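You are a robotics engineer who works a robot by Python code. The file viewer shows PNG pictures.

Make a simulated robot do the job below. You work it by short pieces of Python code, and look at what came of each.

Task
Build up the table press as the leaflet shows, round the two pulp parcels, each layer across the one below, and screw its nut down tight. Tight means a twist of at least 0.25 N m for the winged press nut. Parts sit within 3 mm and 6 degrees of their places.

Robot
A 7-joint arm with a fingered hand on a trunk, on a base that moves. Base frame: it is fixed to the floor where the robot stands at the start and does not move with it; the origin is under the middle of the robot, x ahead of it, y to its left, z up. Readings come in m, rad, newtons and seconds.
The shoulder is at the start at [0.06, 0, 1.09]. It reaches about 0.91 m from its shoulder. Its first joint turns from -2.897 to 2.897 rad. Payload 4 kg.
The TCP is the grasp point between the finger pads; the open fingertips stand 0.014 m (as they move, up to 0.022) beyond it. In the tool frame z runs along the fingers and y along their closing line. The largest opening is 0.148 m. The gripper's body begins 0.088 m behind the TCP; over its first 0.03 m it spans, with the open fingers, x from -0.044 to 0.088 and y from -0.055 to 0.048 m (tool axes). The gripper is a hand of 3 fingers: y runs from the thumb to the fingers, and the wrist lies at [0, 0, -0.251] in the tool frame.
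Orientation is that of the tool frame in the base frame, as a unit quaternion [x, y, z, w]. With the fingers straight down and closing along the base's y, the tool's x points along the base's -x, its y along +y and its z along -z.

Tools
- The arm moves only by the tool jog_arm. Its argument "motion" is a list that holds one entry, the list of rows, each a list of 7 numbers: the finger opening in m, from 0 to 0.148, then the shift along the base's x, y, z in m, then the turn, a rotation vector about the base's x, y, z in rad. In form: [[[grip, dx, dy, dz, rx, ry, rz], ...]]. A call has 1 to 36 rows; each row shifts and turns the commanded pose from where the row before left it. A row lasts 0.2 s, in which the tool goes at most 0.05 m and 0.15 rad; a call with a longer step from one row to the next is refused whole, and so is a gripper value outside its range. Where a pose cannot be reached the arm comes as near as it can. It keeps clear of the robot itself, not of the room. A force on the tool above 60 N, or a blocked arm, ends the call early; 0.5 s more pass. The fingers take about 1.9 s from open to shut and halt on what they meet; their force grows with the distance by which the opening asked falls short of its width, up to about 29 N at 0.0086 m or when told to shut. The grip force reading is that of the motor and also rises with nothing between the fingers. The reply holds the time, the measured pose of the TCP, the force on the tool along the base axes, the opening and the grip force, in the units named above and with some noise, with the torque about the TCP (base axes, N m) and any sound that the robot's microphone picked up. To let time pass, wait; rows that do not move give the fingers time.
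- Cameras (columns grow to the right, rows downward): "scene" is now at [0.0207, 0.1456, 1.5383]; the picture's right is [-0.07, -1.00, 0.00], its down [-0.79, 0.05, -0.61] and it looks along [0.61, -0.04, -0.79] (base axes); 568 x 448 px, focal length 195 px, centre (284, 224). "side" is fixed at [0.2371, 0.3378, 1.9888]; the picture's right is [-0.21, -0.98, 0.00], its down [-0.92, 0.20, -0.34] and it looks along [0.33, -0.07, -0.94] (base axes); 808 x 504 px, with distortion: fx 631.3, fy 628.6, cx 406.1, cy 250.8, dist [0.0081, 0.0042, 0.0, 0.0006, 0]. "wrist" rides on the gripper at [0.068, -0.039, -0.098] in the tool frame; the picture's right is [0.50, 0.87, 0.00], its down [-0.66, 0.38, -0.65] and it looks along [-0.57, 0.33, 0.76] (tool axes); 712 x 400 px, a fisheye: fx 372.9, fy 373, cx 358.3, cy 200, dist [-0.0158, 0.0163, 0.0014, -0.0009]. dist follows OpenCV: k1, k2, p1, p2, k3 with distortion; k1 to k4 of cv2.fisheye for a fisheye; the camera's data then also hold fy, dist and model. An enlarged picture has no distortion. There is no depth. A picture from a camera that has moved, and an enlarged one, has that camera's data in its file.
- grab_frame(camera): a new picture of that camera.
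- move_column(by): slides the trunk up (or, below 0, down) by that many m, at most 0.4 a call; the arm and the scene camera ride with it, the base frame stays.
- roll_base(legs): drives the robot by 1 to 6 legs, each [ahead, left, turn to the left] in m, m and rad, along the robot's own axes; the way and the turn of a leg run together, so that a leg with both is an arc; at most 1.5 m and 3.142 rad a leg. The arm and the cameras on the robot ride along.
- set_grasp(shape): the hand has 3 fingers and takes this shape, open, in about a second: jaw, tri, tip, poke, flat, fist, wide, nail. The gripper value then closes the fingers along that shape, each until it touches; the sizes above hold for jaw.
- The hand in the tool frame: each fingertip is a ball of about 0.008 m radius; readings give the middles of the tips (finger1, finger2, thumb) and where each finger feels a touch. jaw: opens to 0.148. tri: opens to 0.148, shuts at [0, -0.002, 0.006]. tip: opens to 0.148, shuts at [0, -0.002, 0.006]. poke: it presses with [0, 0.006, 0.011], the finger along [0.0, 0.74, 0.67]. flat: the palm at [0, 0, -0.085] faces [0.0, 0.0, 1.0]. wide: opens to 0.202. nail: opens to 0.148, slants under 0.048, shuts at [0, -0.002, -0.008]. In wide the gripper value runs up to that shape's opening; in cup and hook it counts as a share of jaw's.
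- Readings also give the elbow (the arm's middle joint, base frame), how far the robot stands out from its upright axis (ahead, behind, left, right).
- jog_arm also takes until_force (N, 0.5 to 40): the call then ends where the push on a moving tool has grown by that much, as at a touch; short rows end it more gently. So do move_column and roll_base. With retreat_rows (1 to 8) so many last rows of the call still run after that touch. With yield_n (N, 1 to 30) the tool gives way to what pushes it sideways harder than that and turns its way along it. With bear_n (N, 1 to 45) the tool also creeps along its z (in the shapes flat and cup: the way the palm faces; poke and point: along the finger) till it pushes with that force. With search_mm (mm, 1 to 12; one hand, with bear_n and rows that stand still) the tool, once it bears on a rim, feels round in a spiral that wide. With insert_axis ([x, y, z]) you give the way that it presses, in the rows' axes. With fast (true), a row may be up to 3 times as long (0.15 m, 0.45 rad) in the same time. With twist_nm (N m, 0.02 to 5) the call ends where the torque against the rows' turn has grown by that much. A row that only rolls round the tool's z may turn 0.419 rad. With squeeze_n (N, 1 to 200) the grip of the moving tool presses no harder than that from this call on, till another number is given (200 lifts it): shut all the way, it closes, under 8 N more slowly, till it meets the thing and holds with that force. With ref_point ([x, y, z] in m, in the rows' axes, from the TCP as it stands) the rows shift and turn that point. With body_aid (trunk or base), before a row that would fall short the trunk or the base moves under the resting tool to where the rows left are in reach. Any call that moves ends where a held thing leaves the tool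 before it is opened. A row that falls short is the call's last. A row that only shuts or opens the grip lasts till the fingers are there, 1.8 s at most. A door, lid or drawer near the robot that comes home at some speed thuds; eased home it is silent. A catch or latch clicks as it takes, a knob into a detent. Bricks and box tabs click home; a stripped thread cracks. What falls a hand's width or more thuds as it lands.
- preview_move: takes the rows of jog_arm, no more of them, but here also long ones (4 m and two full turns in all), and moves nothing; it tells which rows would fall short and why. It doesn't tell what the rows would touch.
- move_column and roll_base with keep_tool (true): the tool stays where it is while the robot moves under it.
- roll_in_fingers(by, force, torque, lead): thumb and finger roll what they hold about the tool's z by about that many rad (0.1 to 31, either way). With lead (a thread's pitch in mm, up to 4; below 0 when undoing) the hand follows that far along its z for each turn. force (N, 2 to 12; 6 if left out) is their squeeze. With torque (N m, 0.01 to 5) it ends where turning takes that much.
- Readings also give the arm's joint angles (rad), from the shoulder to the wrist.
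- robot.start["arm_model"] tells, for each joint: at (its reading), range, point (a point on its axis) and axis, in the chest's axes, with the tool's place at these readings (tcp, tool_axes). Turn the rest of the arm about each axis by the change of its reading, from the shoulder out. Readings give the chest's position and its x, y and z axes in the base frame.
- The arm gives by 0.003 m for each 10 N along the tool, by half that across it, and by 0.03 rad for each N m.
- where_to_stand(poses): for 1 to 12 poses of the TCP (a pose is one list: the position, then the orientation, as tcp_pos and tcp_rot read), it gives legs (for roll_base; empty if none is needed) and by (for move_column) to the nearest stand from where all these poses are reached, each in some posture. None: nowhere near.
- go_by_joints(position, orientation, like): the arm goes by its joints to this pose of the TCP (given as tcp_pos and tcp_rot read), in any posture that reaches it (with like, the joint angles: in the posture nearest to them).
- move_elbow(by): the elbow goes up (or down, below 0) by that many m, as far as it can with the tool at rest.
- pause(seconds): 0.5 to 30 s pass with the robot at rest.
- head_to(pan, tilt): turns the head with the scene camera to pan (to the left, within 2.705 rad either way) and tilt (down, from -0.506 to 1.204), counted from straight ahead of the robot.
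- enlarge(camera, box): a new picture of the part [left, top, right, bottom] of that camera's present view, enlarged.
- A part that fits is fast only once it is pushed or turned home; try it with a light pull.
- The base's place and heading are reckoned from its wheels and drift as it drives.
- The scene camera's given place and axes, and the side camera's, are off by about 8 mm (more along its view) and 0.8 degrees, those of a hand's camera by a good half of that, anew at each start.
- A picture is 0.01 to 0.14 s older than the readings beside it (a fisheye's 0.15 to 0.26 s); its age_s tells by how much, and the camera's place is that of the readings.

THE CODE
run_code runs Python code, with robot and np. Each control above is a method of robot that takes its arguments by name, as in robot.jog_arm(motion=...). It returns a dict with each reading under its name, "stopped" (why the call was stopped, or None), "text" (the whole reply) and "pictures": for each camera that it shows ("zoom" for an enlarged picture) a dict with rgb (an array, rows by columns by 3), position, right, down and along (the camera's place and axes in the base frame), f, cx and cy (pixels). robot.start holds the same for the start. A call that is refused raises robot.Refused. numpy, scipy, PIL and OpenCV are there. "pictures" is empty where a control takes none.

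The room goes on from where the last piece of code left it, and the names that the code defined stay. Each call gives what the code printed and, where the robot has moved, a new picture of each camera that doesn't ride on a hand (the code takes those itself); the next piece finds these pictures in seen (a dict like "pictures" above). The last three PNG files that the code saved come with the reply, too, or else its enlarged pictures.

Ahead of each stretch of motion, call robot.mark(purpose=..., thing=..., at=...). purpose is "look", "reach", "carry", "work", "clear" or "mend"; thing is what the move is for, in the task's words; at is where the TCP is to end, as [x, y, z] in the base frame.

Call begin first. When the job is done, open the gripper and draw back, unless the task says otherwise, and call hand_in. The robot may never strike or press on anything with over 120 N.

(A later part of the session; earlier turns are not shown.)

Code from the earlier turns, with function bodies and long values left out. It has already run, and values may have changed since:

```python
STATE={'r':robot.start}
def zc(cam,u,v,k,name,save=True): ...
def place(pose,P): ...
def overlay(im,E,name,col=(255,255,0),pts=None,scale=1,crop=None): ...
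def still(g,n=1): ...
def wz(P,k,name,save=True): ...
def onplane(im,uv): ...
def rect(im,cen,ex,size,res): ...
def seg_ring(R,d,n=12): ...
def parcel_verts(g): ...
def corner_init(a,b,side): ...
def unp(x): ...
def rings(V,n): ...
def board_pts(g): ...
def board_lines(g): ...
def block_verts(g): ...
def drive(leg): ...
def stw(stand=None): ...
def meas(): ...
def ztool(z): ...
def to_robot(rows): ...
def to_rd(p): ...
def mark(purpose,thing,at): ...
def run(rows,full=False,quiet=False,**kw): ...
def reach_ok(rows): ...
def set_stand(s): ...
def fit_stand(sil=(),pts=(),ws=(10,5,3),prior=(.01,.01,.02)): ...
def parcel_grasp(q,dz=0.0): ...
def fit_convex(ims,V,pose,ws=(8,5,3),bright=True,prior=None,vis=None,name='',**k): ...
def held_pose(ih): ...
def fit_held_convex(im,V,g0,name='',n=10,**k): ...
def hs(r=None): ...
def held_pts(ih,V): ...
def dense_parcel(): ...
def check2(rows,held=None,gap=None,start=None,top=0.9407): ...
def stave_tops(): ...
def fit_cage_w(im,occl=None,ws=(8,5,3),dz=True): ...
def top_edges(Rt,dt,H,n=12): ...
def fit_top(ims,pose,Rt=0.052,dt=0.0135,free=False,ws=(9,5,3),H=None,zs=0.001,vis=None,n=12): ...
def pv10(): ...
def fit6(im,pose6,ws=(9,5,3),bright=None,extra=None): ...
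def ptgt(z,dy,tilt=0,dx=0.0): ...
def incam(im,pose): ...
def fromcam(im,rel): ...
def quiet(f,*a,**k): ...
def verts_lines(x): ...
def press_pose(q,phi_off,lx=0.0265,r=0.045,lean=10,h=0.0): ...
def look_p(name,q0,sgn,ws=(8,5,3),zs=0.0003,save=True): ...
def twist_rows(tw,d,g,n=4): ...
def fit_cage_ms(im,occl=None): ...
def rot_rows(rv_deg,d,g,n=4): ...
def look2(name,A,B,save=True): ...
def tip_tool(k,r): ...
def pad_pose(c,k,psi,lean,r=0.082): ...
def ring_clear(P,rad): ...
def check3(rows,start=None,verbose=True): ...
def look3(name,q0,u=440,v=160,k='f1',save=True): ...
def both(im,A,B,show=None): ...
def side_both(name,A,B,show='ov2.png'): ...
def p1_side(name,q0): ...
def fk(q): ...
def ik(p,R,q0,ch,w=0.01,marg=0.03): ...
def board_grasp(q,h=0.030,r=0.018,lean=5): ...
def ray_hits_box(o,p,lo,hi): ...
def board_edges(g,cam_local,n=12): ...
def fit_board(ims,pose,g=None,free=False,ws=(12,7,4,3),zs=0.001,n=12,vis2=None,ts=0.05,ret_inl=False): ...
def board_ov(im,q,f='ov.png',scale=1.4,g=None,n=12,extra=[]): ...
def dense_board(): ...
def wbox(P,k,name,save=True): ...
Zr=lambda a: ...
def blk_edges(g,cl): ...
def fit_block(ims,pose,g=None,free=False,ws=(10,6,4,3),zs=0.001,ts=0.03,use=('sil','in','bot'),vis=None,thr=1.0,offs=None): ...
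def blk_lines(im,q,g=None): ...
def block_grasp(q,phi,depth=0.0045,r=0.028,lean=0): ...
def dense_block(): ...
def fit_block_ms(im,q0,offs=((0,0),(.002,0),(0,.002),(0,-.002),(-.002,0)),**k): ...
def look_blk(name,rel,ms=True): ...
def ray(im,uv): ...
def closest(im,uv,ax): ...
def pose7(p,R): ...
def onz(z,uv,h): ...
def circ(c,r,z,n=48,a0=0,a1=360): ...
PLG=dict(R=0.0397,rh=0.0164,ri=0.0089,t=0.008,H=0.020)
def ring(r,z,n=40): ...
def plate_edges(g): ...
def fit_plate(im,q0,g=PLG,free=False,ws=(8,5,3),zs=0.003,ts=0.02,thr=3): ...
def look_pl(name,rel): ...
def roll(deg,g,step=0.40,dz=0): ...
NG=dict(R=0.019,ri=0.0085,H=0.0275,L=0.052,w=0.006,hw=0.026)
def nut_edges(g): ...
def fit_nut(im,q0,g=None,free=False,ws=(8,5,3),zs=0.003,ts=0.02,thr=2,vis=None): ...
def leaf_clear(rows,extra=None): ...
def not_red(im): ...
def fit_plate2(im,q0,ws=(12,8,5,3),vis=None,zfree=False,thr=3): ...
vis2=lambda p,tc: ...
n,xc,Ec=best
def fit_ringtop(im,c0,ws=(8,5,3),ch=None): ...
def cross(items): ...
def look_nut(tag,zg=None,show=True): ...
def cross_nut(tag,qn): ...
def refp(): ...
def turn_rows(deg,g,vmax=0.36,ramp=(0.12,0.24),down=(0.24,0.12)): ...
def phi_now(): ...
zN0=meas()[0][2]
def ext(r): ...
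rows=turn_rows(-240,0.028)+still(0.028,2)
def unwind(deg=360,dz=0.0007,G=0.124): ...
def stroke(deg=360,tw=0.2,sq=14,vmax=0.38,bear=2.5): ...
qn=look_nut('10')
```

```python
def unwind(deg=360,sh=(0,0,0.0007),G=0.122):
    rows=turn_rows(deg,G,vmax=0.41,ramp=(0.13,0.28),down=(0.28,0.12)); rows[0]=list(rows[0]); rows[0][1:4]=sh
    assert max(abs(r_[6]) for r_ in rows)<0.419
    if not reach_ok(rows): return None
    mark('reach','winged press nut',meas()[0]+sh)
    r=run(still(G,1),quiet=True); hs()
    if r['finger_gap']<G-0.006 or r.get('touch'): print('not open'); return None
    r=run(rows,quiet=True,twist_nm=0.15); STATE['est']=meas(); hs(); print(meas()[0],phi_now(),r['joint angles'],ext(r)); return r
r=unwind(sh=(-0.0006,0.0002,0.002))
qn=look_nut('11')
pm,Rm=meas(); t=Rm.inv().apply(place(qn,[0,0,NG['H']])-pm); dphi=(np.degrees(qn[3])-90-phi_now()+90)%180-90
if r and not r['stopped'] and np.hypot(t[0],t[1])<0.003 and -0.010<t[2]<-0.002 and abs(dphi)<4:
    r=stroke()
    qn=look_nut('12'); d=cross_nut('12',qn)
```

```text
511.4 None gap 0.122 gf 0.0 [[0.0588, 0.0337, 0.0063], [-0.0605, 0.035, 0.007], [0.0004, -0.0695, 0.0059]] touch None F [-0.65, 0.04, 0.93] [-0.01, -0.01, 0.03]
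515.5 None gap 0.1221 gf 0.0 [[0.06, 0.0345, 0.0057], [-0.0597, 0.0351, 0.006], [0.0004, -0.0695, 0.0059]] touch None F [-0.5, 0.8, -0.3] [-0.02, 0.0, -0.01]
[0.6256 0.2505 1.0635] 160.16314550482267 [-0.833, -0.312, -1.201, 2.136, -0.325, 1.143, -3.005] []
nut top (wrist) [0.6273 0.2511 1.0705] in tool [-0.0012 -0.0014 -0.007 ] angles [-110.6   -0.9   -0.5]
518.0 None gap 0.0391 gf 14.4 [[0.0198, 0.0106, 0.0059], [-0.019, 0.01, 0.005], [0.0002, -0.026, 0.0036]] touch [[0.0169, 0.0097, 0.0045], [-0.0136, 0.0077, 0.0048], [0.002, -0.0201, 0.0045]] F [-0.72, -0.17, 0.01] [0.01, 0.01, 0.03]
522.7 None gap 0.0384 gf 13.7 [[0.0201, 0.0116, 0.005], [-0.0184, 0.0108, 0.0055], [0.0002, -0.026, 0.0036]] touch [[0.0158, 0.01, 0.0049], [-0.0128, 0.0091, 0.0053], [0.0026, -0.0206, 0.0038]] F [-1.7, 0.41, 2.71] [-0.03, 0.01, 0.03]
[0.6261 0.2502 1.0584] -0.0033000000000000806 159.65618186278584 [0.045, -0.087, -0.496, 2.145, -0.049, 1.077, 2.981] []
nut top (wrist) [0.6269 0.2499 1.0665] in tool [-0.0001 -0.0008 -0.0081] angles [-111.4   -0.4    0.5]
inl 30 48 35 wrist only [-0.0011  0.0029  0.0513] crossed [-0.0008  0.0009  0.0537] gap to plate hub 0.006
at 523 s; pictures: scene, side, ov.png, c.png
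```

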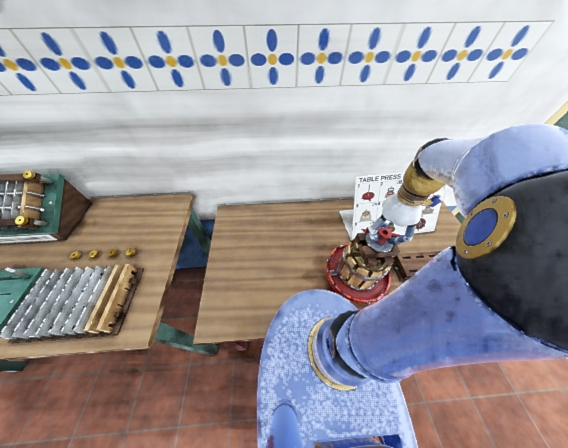

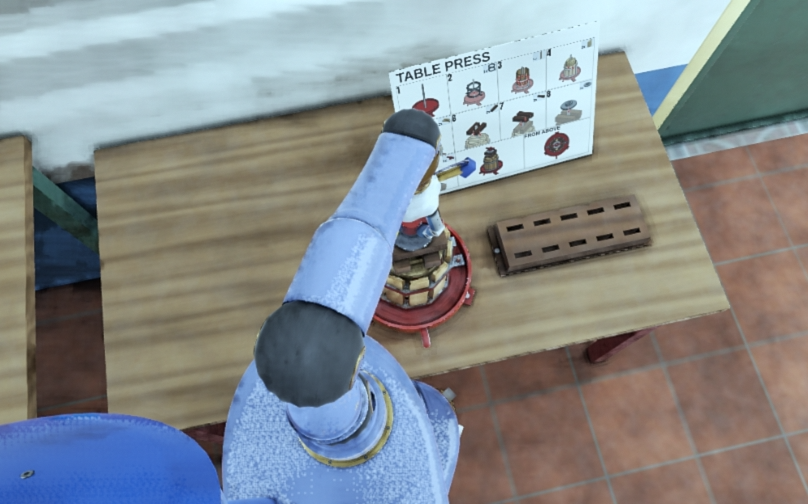

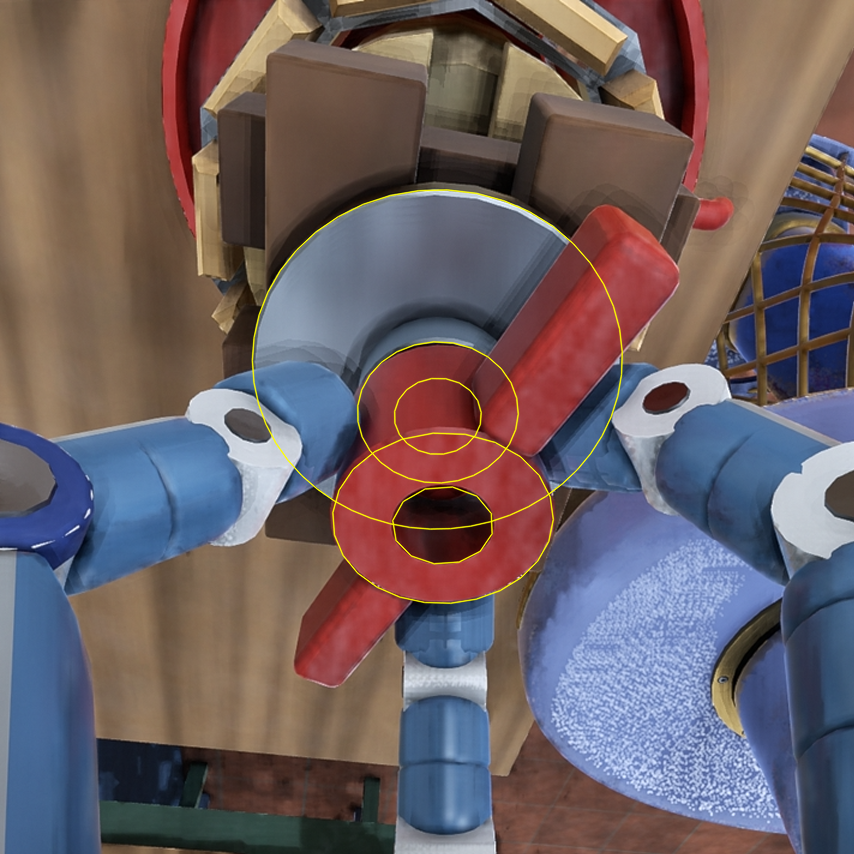

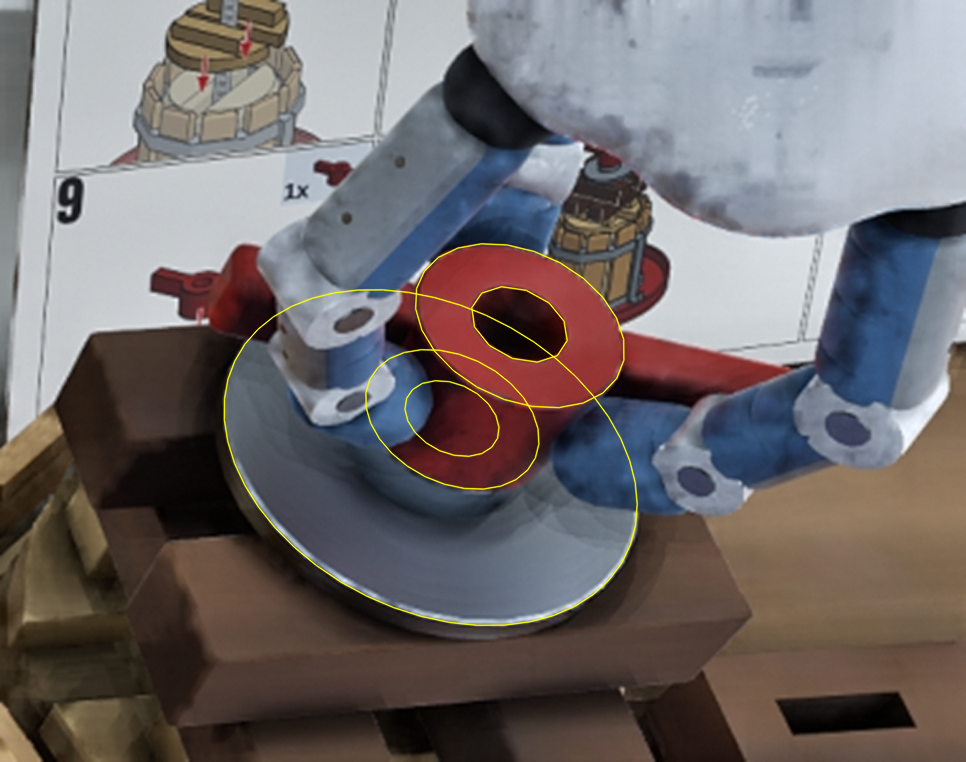

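```python
r=unwind(sh=(-0.0004,0.0001,0.002))
qn=look_nut('13'); d=cross_nut('13',qn)
L=[]
c=xc[:2]+d[:2]
for gap in (0.004,):
    L+=list(ring(NG['R'],1.0352+gap,40)+np.r_[xc[:2]+[-0.0002,0.0012],0])
overlay('cN13',L+list(place(np.r_[xc,0],plate_edges(PLG))),'a.png',scale=2.2)
```

```text
524.8 None gap 0.1216 gf 0.2 [[0.06, 0.0341, 0.0058], [-0.0596, 0.0343, 0.0066], [0.0001, -0.069, 0.0055]] touch None F [-0.42, -0.12, 0.59] [0.01, -0.04, -0.01]
528.9 None gap 0.1219 gf 0.0 [[0.06, 0.0341, 0.0058], [-0.0599, 0.0362, 0.0065], [0.0001, -0.069, 0.0055]] touch None F [-0.2, 0.6, 0.8] [0.0, 0.03, 0.01]
[0.6257 0.2502 1.0582] 160.00378241964492 [-0.845, -0.309, -1.218, 2.149, -0.325, 1.124, -3.004] []
nut top (wrist) [0.627  0.2508 1.0654] in tool [-0.0011 -0.0009 -0.0072] angles [-111.8    1.    -0.6]
inl 30 47 27 wrist only [-0.0013  0.0036  0.0502] crossed [-0.0007  0.001   0.0535] gap to plate hub 0.0058
at 529 s; pictures: scene, side, ov.png, c.png, a.png
```

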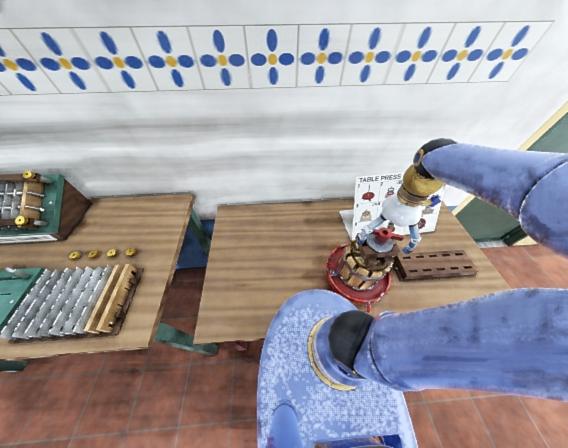

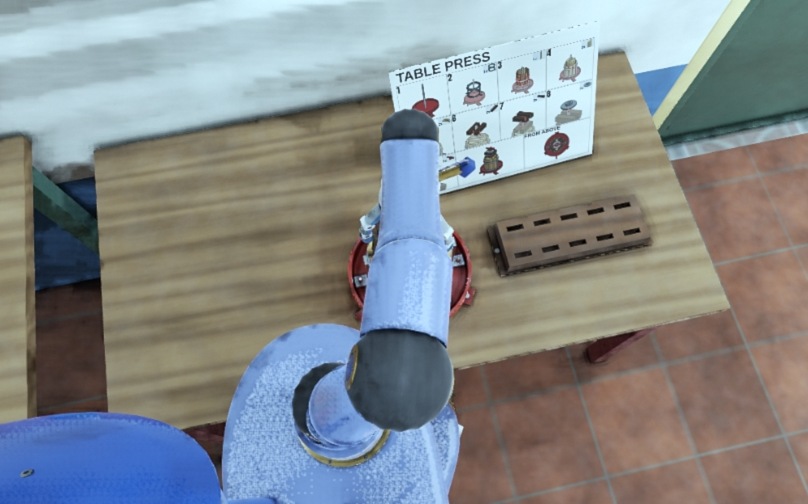

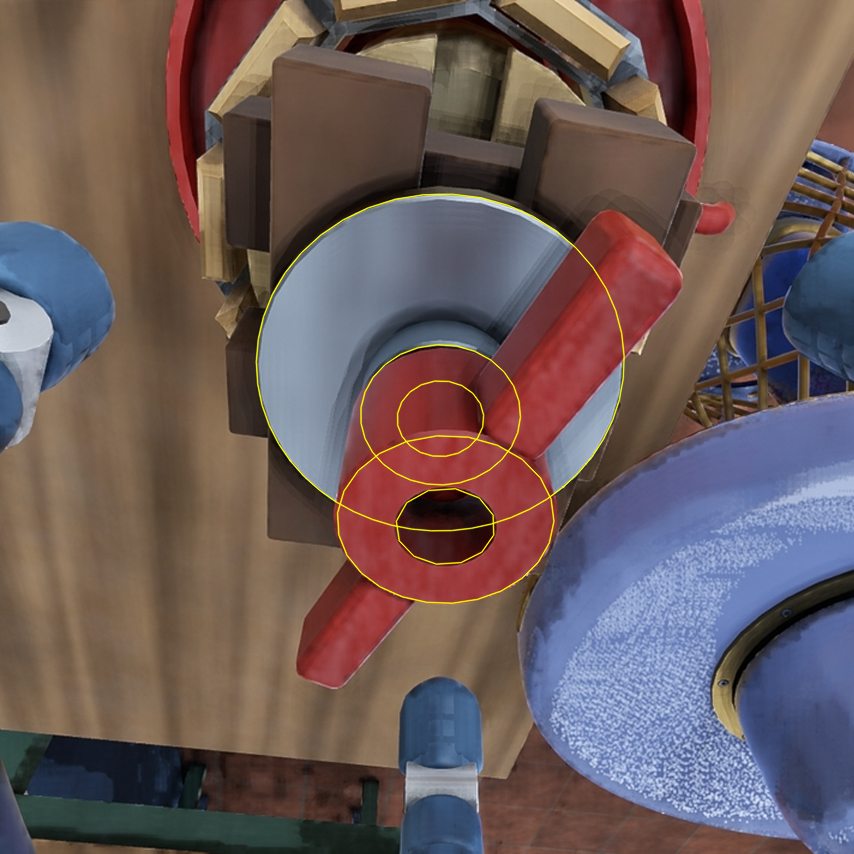

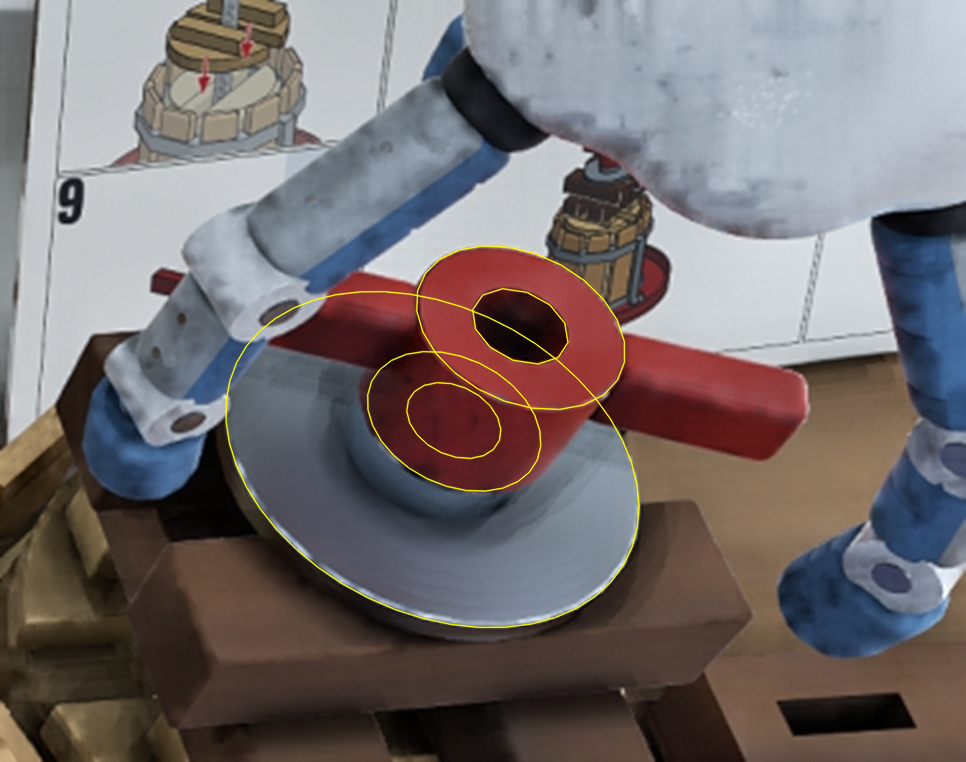

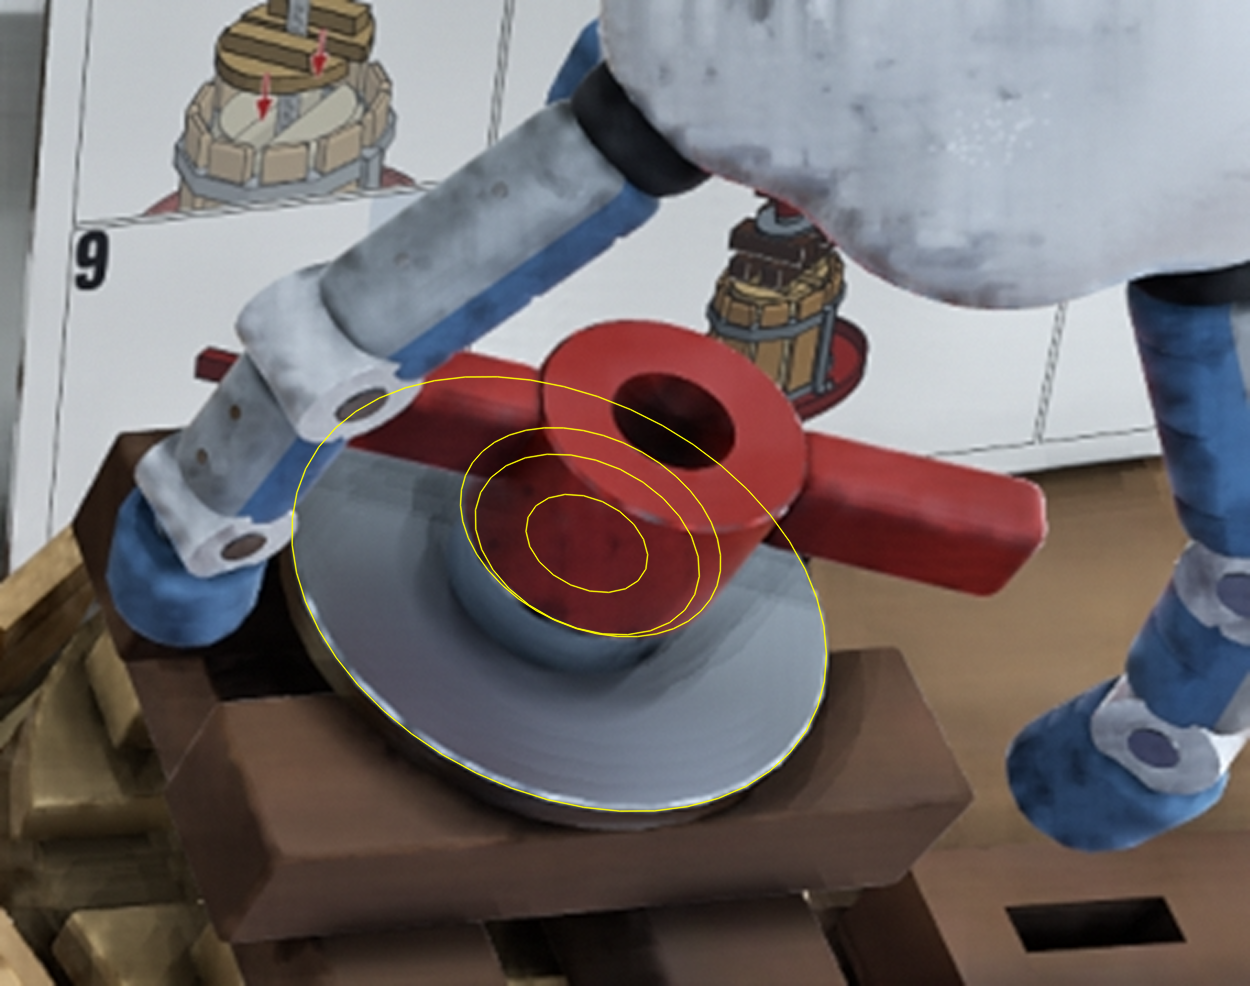

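```python
g=0.026
st=[0.12,0.24]+[0.37]*8+[0.26,0.2]+[0.15]*16+[0.08]; st=np.array(st); st*=np.radians(361)/st.sum()
rows=[[g,0,0,0,0,0,-float(a)] for a in st]+still(g,2); print(len(rows),st.max())
if reach_ok(rows):
    mark('work','winged press nut',meas()[0]-[0,0,0.004])
    r=run(still(g,2),quiet=True,squeeze_n=18); hs()
    z=meas()[0][2]
    r=run(rows,quiet=True,bear_n=2.5,twist_nm=0.2,ref_point=refp()); hs(); print(meas()[0],meas()[0][2]-z,phi_now(),r['joint angles'],ext(r))
    qn=look_nut('14')
```

```text
31 0.3724019619630711
531.4 None gap 0.0364 gf 17.8 [[0.0202, 0.0109, 0.0063], [-0.0175, 0.0088, 0.0049], [0.0, -0.0263, 0.0041]] touch [[0.0163, 0.0093, 0.0055], [-0.0137, 0.0081, 0.0047], [0.0022, -0.0214, 0.0036]] F [-0.77, -0.07, -0.01] [0.01, 0.04, 0.04]
537.8 None gap 0.0367 gf 18.4 [[0.0202, 0.0109, 0.0063], [-0.0164, 0.0113, 0.0048], [0.0, -0.0263, 0.0041]] touch [[0.0157, 0.0088, 0.0065], [-0.0131, 0.0096, 0.0044], [0.0027, -0.0206, 0.004]] F [-0.95, 1.75, 2.14] [-0.06, 0.05, 0.07]
[0.6243 0.2501 1.0522] -0.005900000000000016 158.51097916836258 [0.026, -0.084, -0.515, 2.159, -0.047, 1.058, 3.0] []
nut top (wrist) [0.6275 0.2505 1.0617] in tool [-0.0016 -0.0028 -0.0095] angles [-112.2   -0.5   -0.1]
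at 538 s; pictures: scene, side, ov.png, c.png
```

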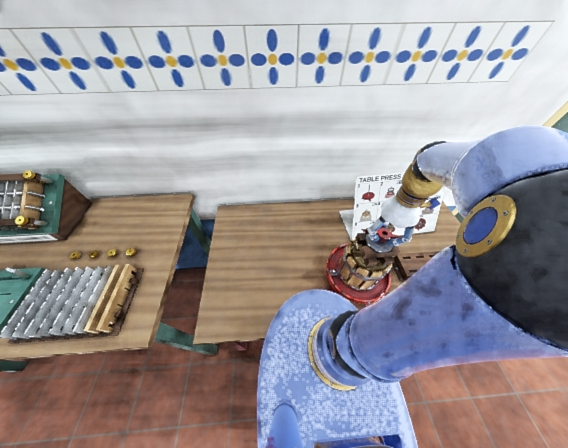

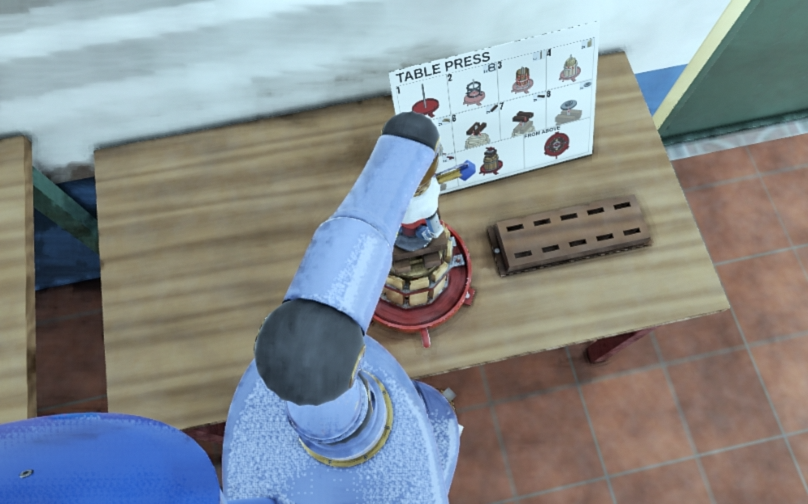

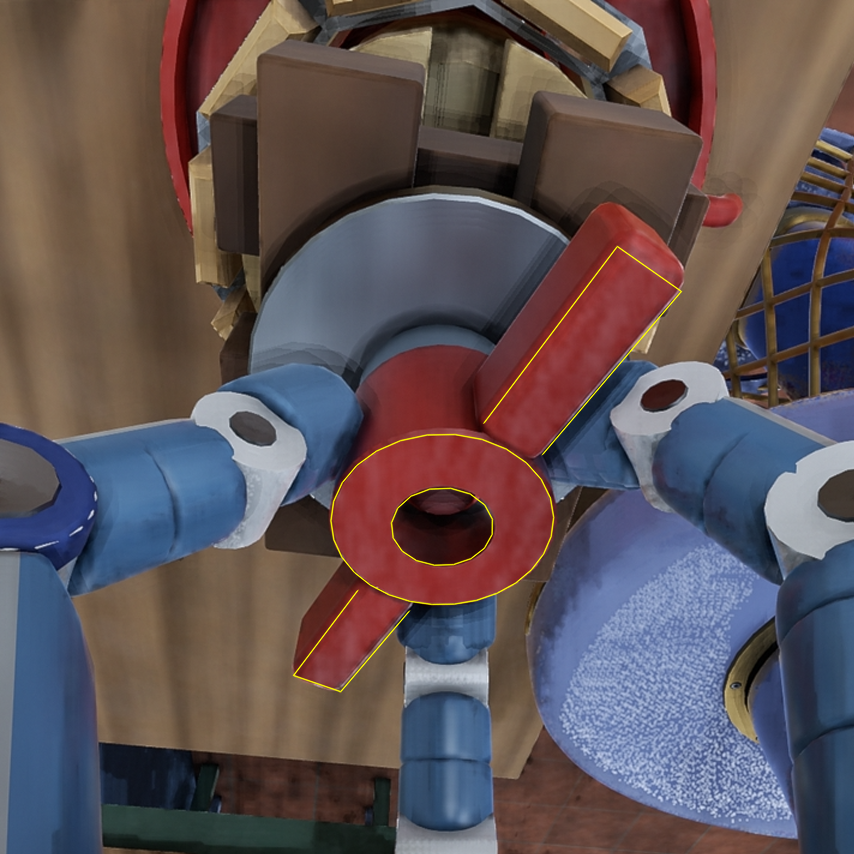

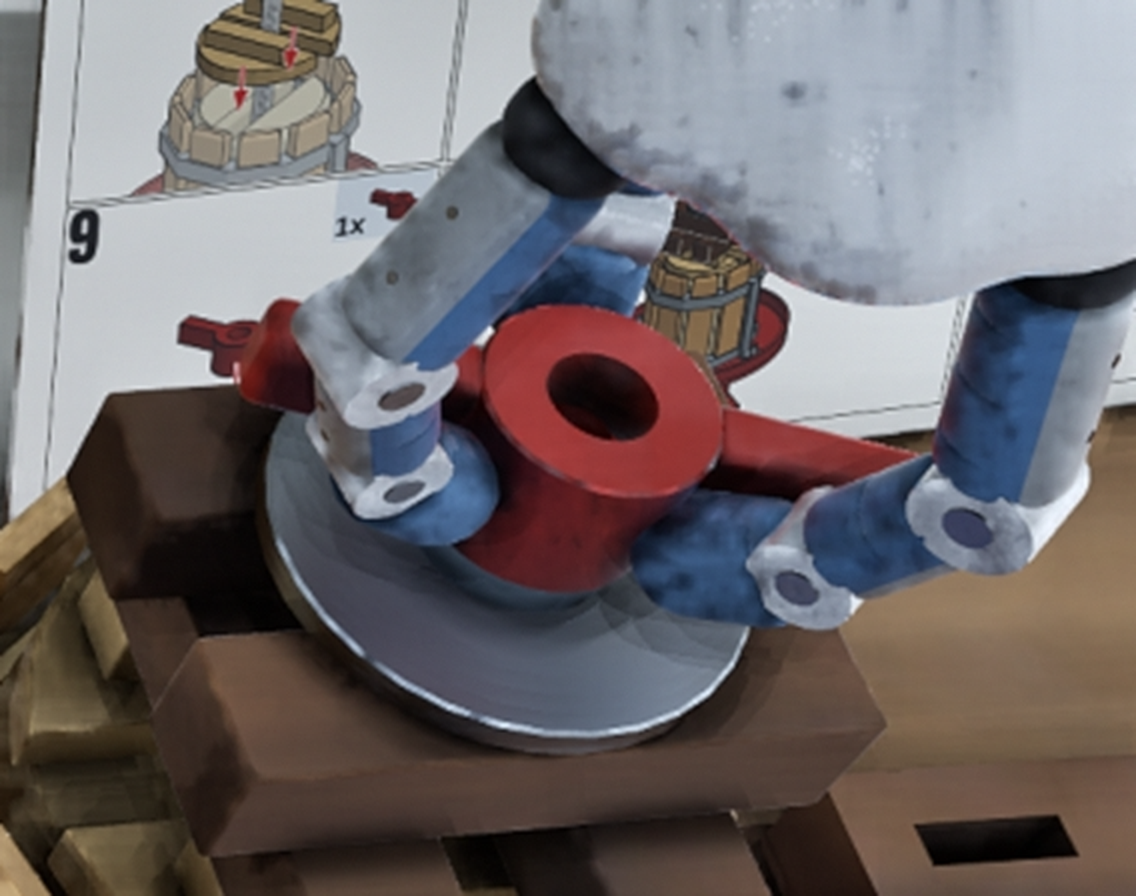

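```python
print(STATE['r']["joints allow a turn about the tool's z of"])
rows=[[g,0,0,0,0,0,-0.04]]+[[g,0,0,0,0,0,-0.07]]*9+[[g,0,0,0,0,0,-0.04]]+still(g,2)
if reach_ok(rows):
    z=meas()[0][2]
    r=run(rows,quiet=True,twist_nm=0.33,ref_point=refp()); STATE['est']=meas(); hs(); print(meas()[0],meas()[0][2]-z,phi_now(),r['joint angles'],ext(r))
    qn=look_nut('15')
```

```text
[0.0, -6.283]
544.9 None gap 0.0348 gf 18.1 [[-0.0016, 0.0178, -0.0022], [-0.0154, 0.0099, 0.0039], [0.0002, -0.0279, 0.0049]] touch [[-0.0027, 0.0119, -0.0018], [-0.0121, 0.0068, 0.0038], [-0.001, -0.0231, 0.005]] F [-4.42, 2.31, 0.55] [-0.1, 0.06, -0.09]
[0.625  0.2534 1.0528] 0.0005999999999999339 118.01925845512044 [2.299, -0.77, 1.229, 2.162, 0.733, 1.365, 2.854] []
nut top (wrist) [0.6279 0.2495 1.0638] in tool [-0.0007 -0.0048 -0.011 ] angles [-156.    -0.7    2. ]
at 545 s; pictures: scene, side, ov.png, c.png
```

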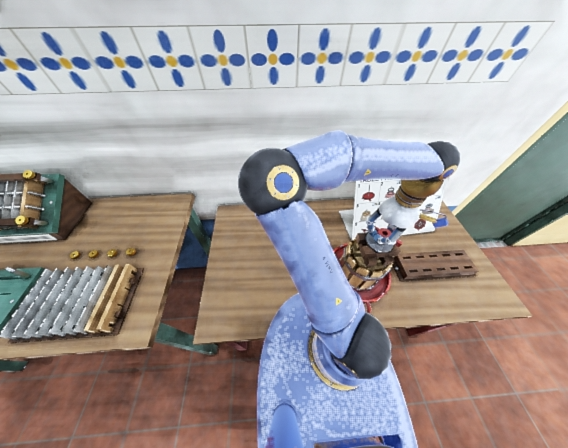

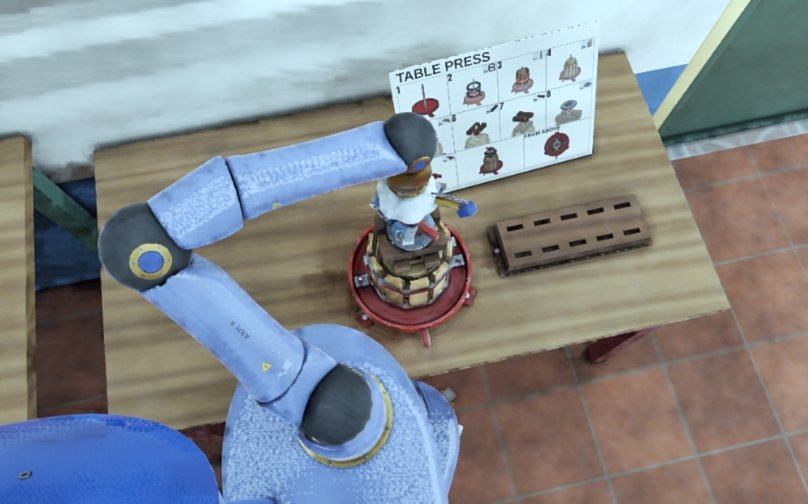

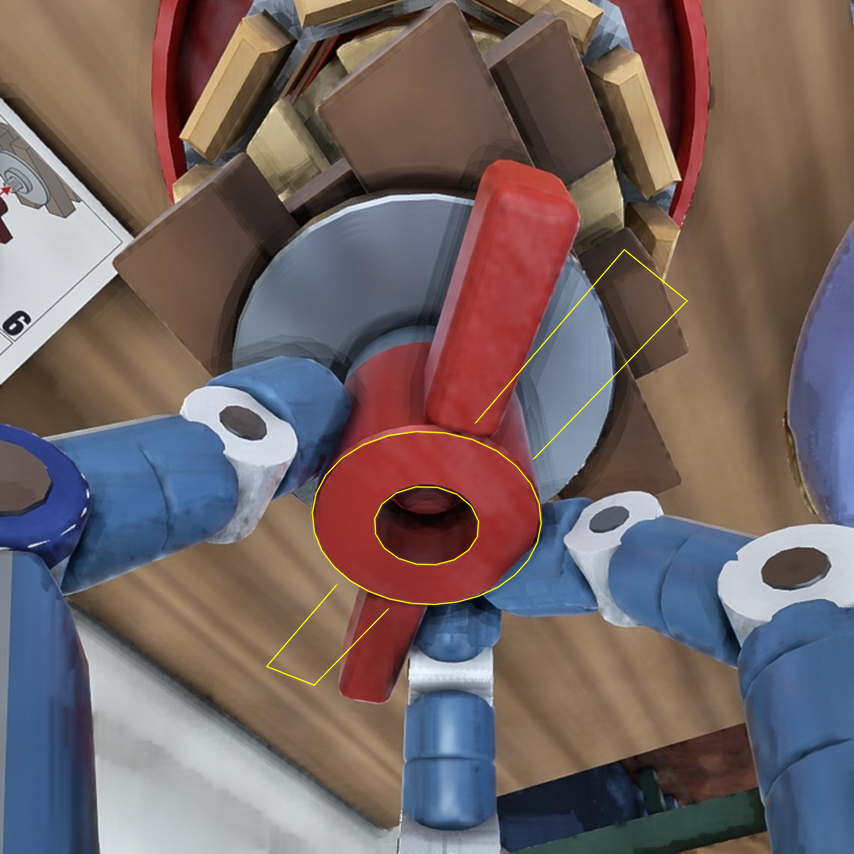

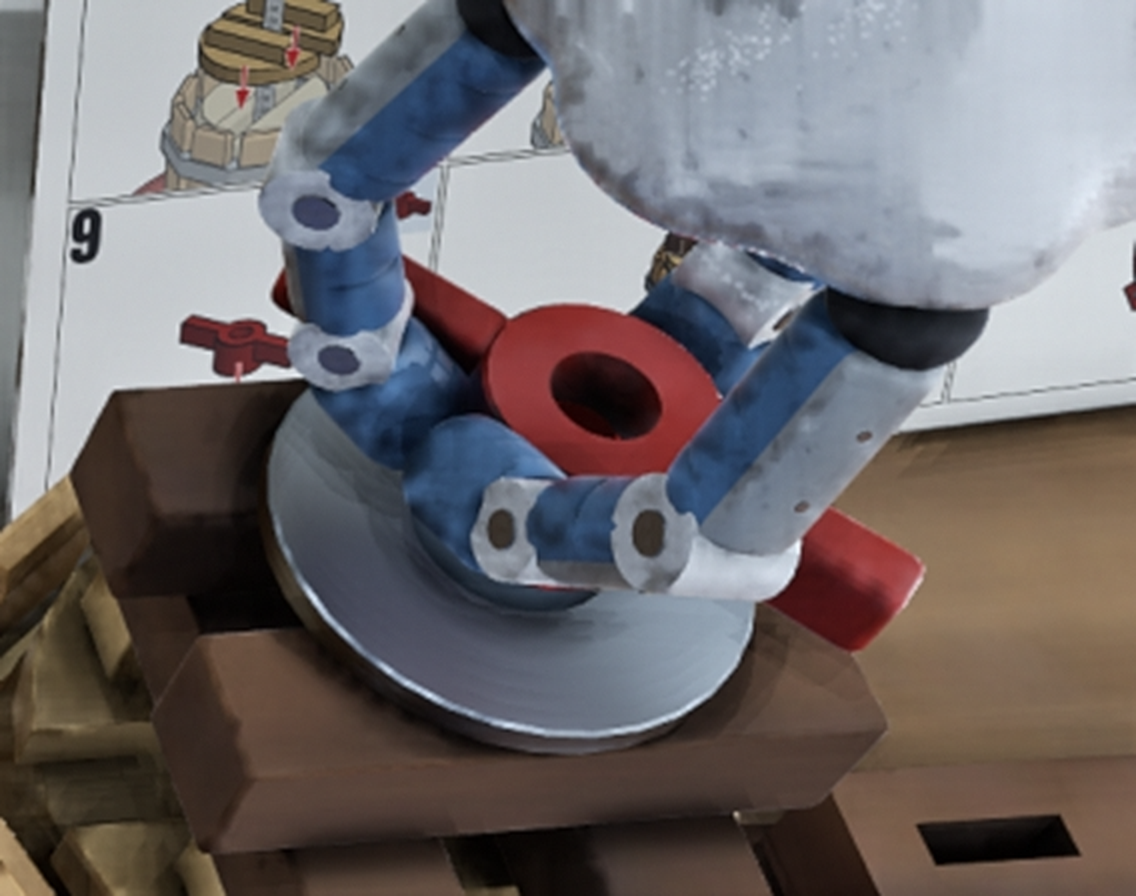

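```python
q0=qn.copy(); q0[3]=np.radians(-130); q0[4:]=0
c=[quiet(fit_nut,'wN15',q0+np.r_[0,0,0,np.radians(a),0,0],ts=0.005,zs=0.002,ws=(10,6,4,3)) for a in (-6,-3,0,3)]
qn,E,inl=max(c,key=lambda a:a[2]); print(qn[:3],np.degrees(qn[3:]),inl,phi_now())
overlay('wN15',list(E),'ov.png',scale=1.2)
zc('side',411,232,7,'sP8')
print(STATE['r']['text'])
```

```text
[0.6263 0.2485 1.0372] [-136.3043    0.2485    1.7348] 84 118.01925845512044
clock: 544.9
tcp_pos: [0.6224, 0.2499, 1.0528]
tcp_rot: [-0.241, 0.97, 0.0, -0.001]
force: [-3.6, 7.1, 1.6]
mean force: [-4.42, 2.31, 0.55]
moment: [-0.1, 0.06, -0.09]
finger_gap: 0.0348
grasp_force: 18.1
shape: jaw
fingertips: [[-0.0016, 0.0178, -0.0022], [-0.0154, 0.0099, 0.0039], [0.0002, -0.0279, 0.0049]]
touch: [[-0.0027, 0.0119, -0.0018], [-0.0121, 0.0068, 0.0038], [-0.001, -0.0231, 0.005]]
joint angles: [2.299, -0.77, 1.229, 2.162, 0.733, 1.365, 2.854]
elbow: [0.5373, 0.5589, 1.3411]
joints allow a turn about the tool's z of: [0.524, -6.283]
trunk travel left (down, up): [-0.528, 0.062]
robot x, y, heading: [0.3002, 0.4178, 0.003]
stands out: [0.372, 0.307, 0.329, 0.305]
chest position: [0.3005, 0.4152, 1.0927]
chest axes: [[1.0, -0.0007, 0.0004], [0.0007, 1.0, -0.0009], [-0.0004, 0.0009, 1.0]]
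head pan, tilt: [-0.068, 0.918]
at 545 s; pictures: ov.png, sP8.png
```

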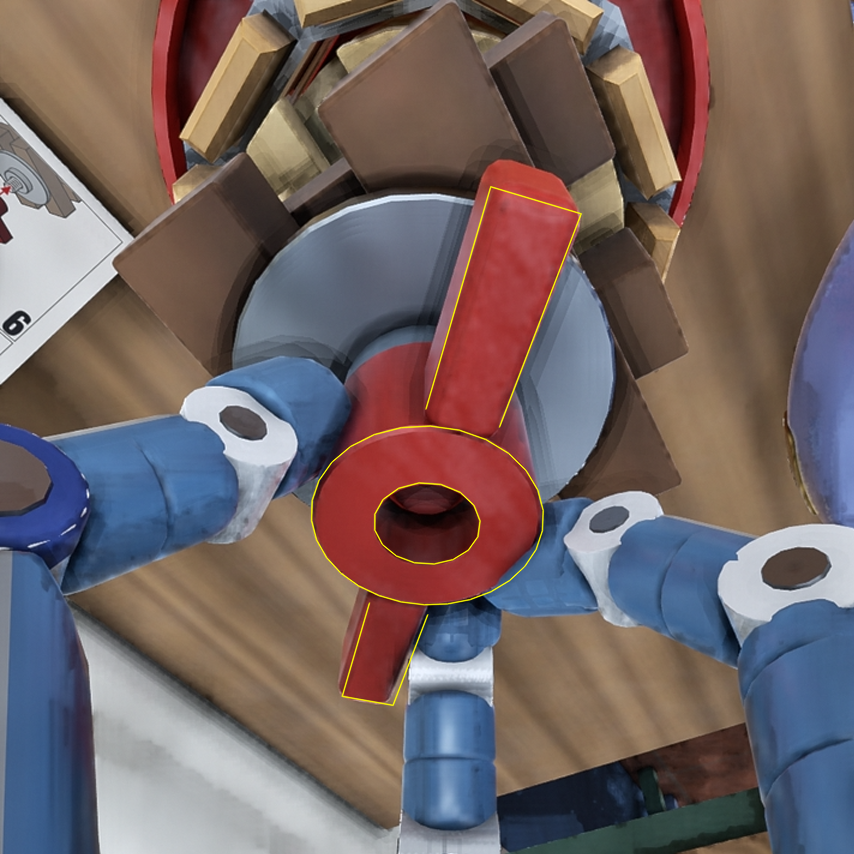

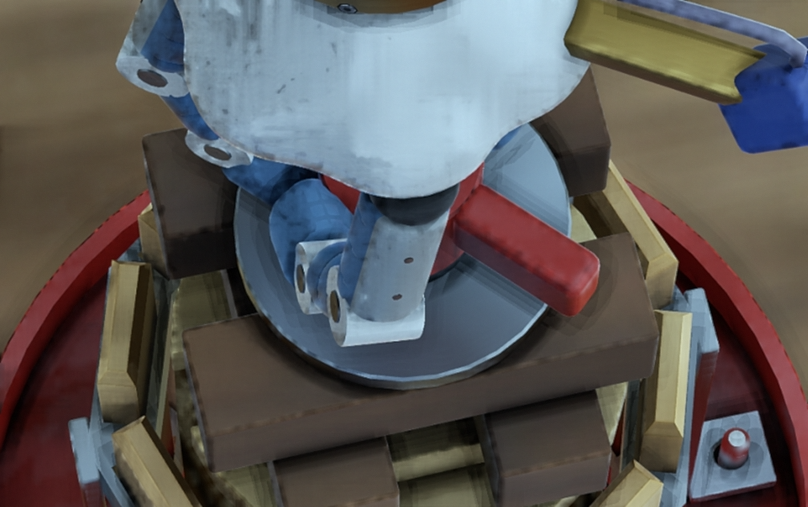

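```python
r=unwind(deg=137,sh=(0,0,0.006))
zc('wrist',356,150,1.8,'wN16',save=False)
pm,Rm=meas(); q0=np.r_[pm[:2],1.035,np.radians(-136.3),0,0]
c=[quiet(fit_nut,'wN16',q0+np.r_[dx,dy,0,0,0,0],ts=0.005,zs=0.002,ws=(14,10,6,4,3)) for dx,dy in ((0,0),(.003,0),(-.003,0),(0,.003),(0,-.003))]
qn,E,inl=max(c,key=lambda a:a[2]); print(qn[:3],np.degrees(qn[3:]),inl,'top in tool',Rm.inv().apply(place(qn,[0,0,NG['H']])-pm),STATE['r']["joints allow a turn about the tool's z of"])
overlay('wN16',list(E),'ov.png',scale=1.2)
zc('scene',383,236,9,'cN16',save=False)
xc_,Ec=fit_plate2('cN16',xc,vis=not_red('cN16'),ws=(8,5,3))
overlay('cN16',list(Ec)+list(ring(NG['R'],1.0352,40)+np.r_[xc_[:2]+[-0.0002,0.0012],0]),'a.png',scale=2)
```

```text
547.4 None gap 0.1227 gf 0.0 [[0.0591, 0.0341, 0.0061], [-0.0608, 0.0347, 0.0062], [0.0, -0.0705, 0.0062]] touch None F [-0.65, 2.57, 0.6] [0.0, 0.04, -0.01]
549.4 None gap 0.1228 gf 0.1 [[0.059, 0.0344, 0.0061], [-0.0608, 0.0347, 0.0062], [0.0, -0.0685, 0.0058]] touch None F [0.2, -0.7, -0.7] [0.02, 0.0, 0.0]
[0.6246 0.2509 1.0583] -104.94692763202599 [1.787, -0.195, 1.107, 2.145, 0.192, 1.091, 1.054] []
[0.6272 0.249  1.0351] [-134.8337   -0.0735   -1.634 ] 85 top in tool [ 0.0023  0.0013 -0.0045] [2.967, -4.189]
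cN16 plate [0.6263 0.2532 1.0152] n 3 inl 4
at 549 s; pictures: scene, side, ov.png, a.png
```

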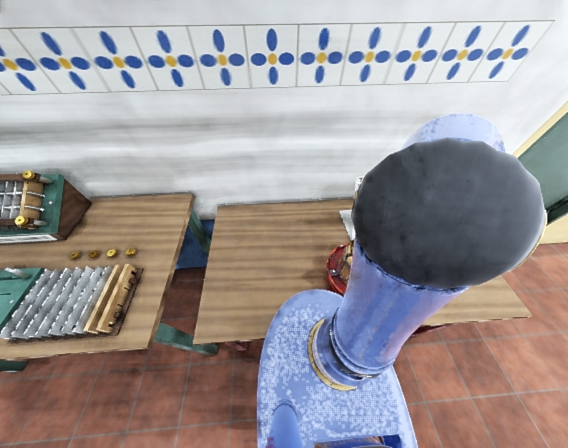

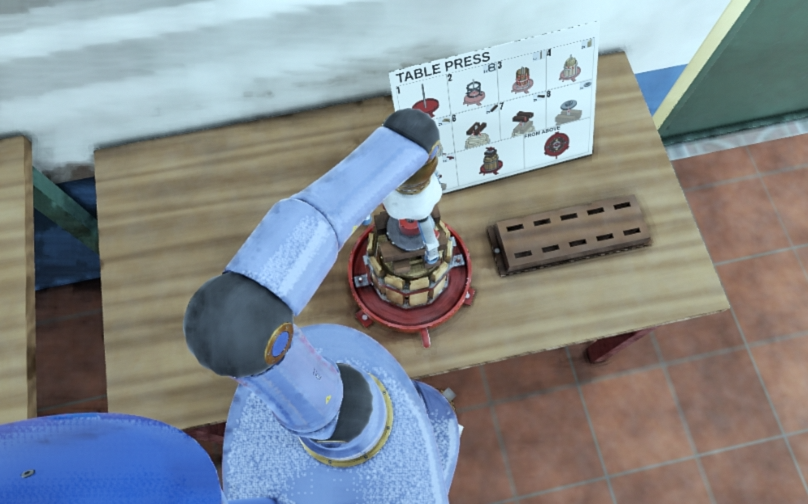

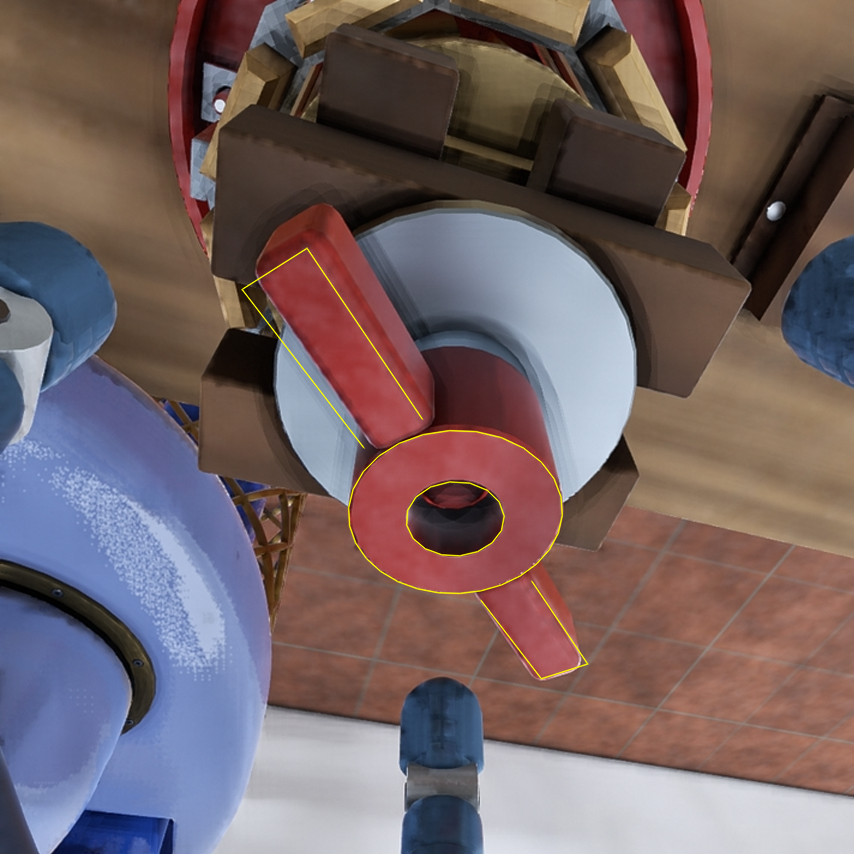

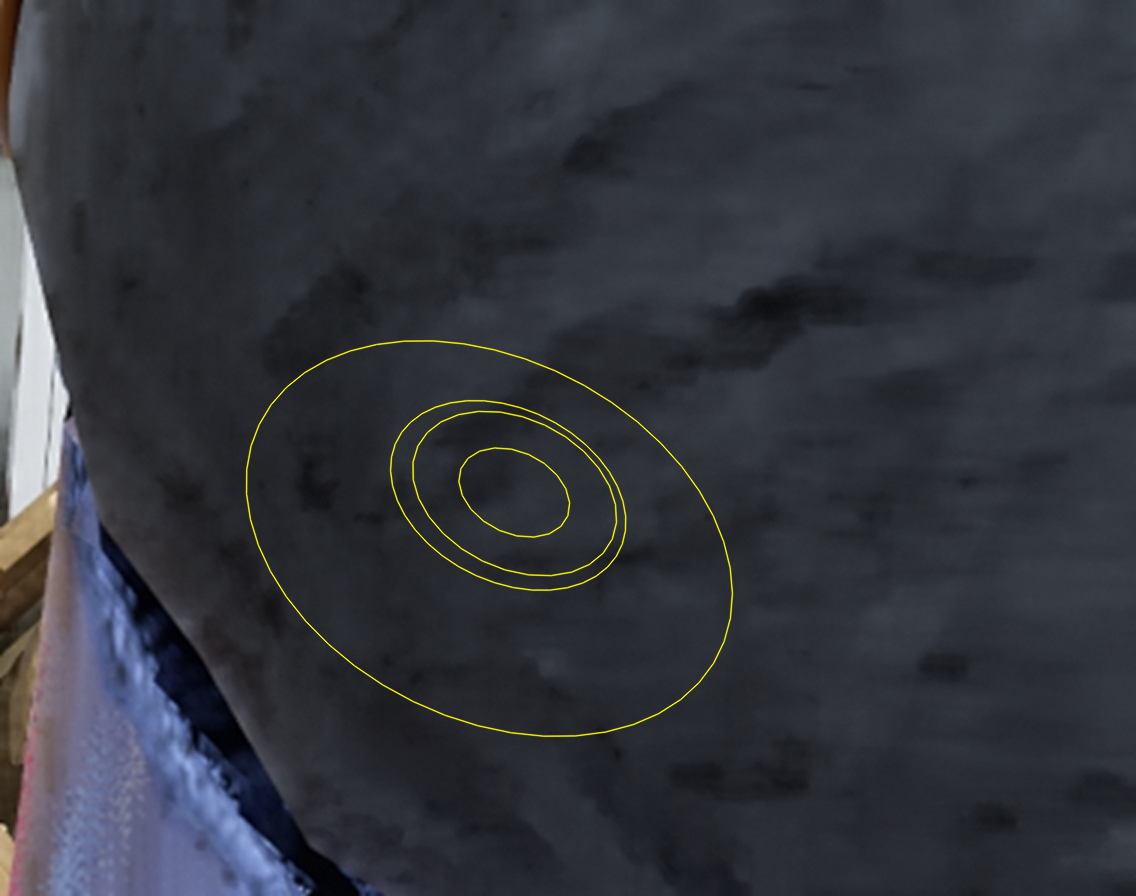

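```python
AXW=qn[:2].copy()
mark('work','winged press nut',np.r_[AXW,meas()[0][2]])
G=0.070
rows=[[gg,0.0004,-0.0003,0,0,0,-0.02] for gg in np.linspace(0.111,G,5)]+still(G,1)
r=run(rows,quiet=True); hs(); print(meas()[0],phi_now())
M0=r['moment'][2]
if not r.get('touch'):
    rows=[[G,0,0,0,0,0,-0.04]]*3+[[G,0,0,0,0,0,-0.025]]*30+still(G,3)
    if reach_ok(rows):
        r=run(rows,quiet=True,twist_nm=0.36); STATE['est']=meas(); print(r['text']); print(meas()[0],phi_now())
def nut_yaw(name,y0):
    zc('wrist',356,150,1.8,name,save=False); pm,Rm=meas()
    c=[quiet(fit_nut,name,np.r_[AXW+[dx,dy],1.035,np.radians(y0+a),0,0],ts=0.005,zs=0.002,ws=(10,6,4,3)) for dx,dy in ((0,0),(.002,0),(-.002,0),(0,.002),(0,-.002)) for a in (-5,0,5)]
    q,E,inl=max(c,key=lambda a:a[2]); print(q[:3],np.degrees(q[3:]).round(1),inl); overlay(name,list(E),'ov.png',scale=1.2); return q
q=nut_yaw('wN17',min(-138.5,phi_now()-19))
```

```text
551.0 None gap 0.066 gf 0.0 [[0.0339, 0.0203, 0.0046], [-0.0326, 0.0193, 0.0052], [0.0004, -0.041, 0.0061]] touch None F [-0.6, -0.9, 0.0] [-0.01, -0.01, 0.01]
[0.6283 0.2489 1.0578] -110.39363767630235
t 554.3 stop stopped in row 11: the torque grew by the amount asked; the commanded pose is now the measured one | tcp [0.6239 0.2489 1.0576] phi -125.75 zaxis [ 0.0006  0.0019 -1.    ] | F [-2.4, 3.2, 0.8] M [0.02, -0.01, 0.17] gap 0.0698 gf 0.1
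clock: 554.3
tcp_pos: [0.6239, 0.2489, 1.0576]
tcp_rot: [0.952, -0.307, 0.0, -0.001]
force: [-2.4, 3.2, 0.8]
moment: [0.02, -0.01, 0.17]
finger_gap: 0.0698
grasp_force: 0.1
shape: jaw
fingertips: [[0.0361, 0.0208, 0.0058], [-0.0368, 0.0212, 0.0068], [0.0005, -0.0432, 0.0051]]
touch: [-, -, [0.0066, -0.0414, 0.0034]]
joint angles: [1.881, -0.23, 1.175, 2.143, 0.241, 1.105, 1.368]
elbow: [0.4126, 0.4632, 1.423]
joints allow a turn about the tool's z of: [2.618, -4.538]
trunk travel left (down, up): [-0.527, 0.063]
robot x, y, heading: [0.3002, 0.4176, 0.001]
stands out: [0.432, 0.307, 0.329, 0.305]
chest position: [0.3006, 0.4152, 1.093]
chest axes: [[1.0, -0.0011, 0.0003], [0.0011, 1.0, -0.0005], [-0.0003, 0.0005, 1.0]]
head pan, tilt: [-0.068, 0.918]
stopped in row 11: the torque grew by the amount asked; the commanded pose is now the measured one
[0.6265 0.2524 1.0576] -125.63323692442742
[0.6287 0.2497 1.036 ] [-142.1    0.1   -2.4] 74
at 554 s; pictures: scene, side, ov.png
```

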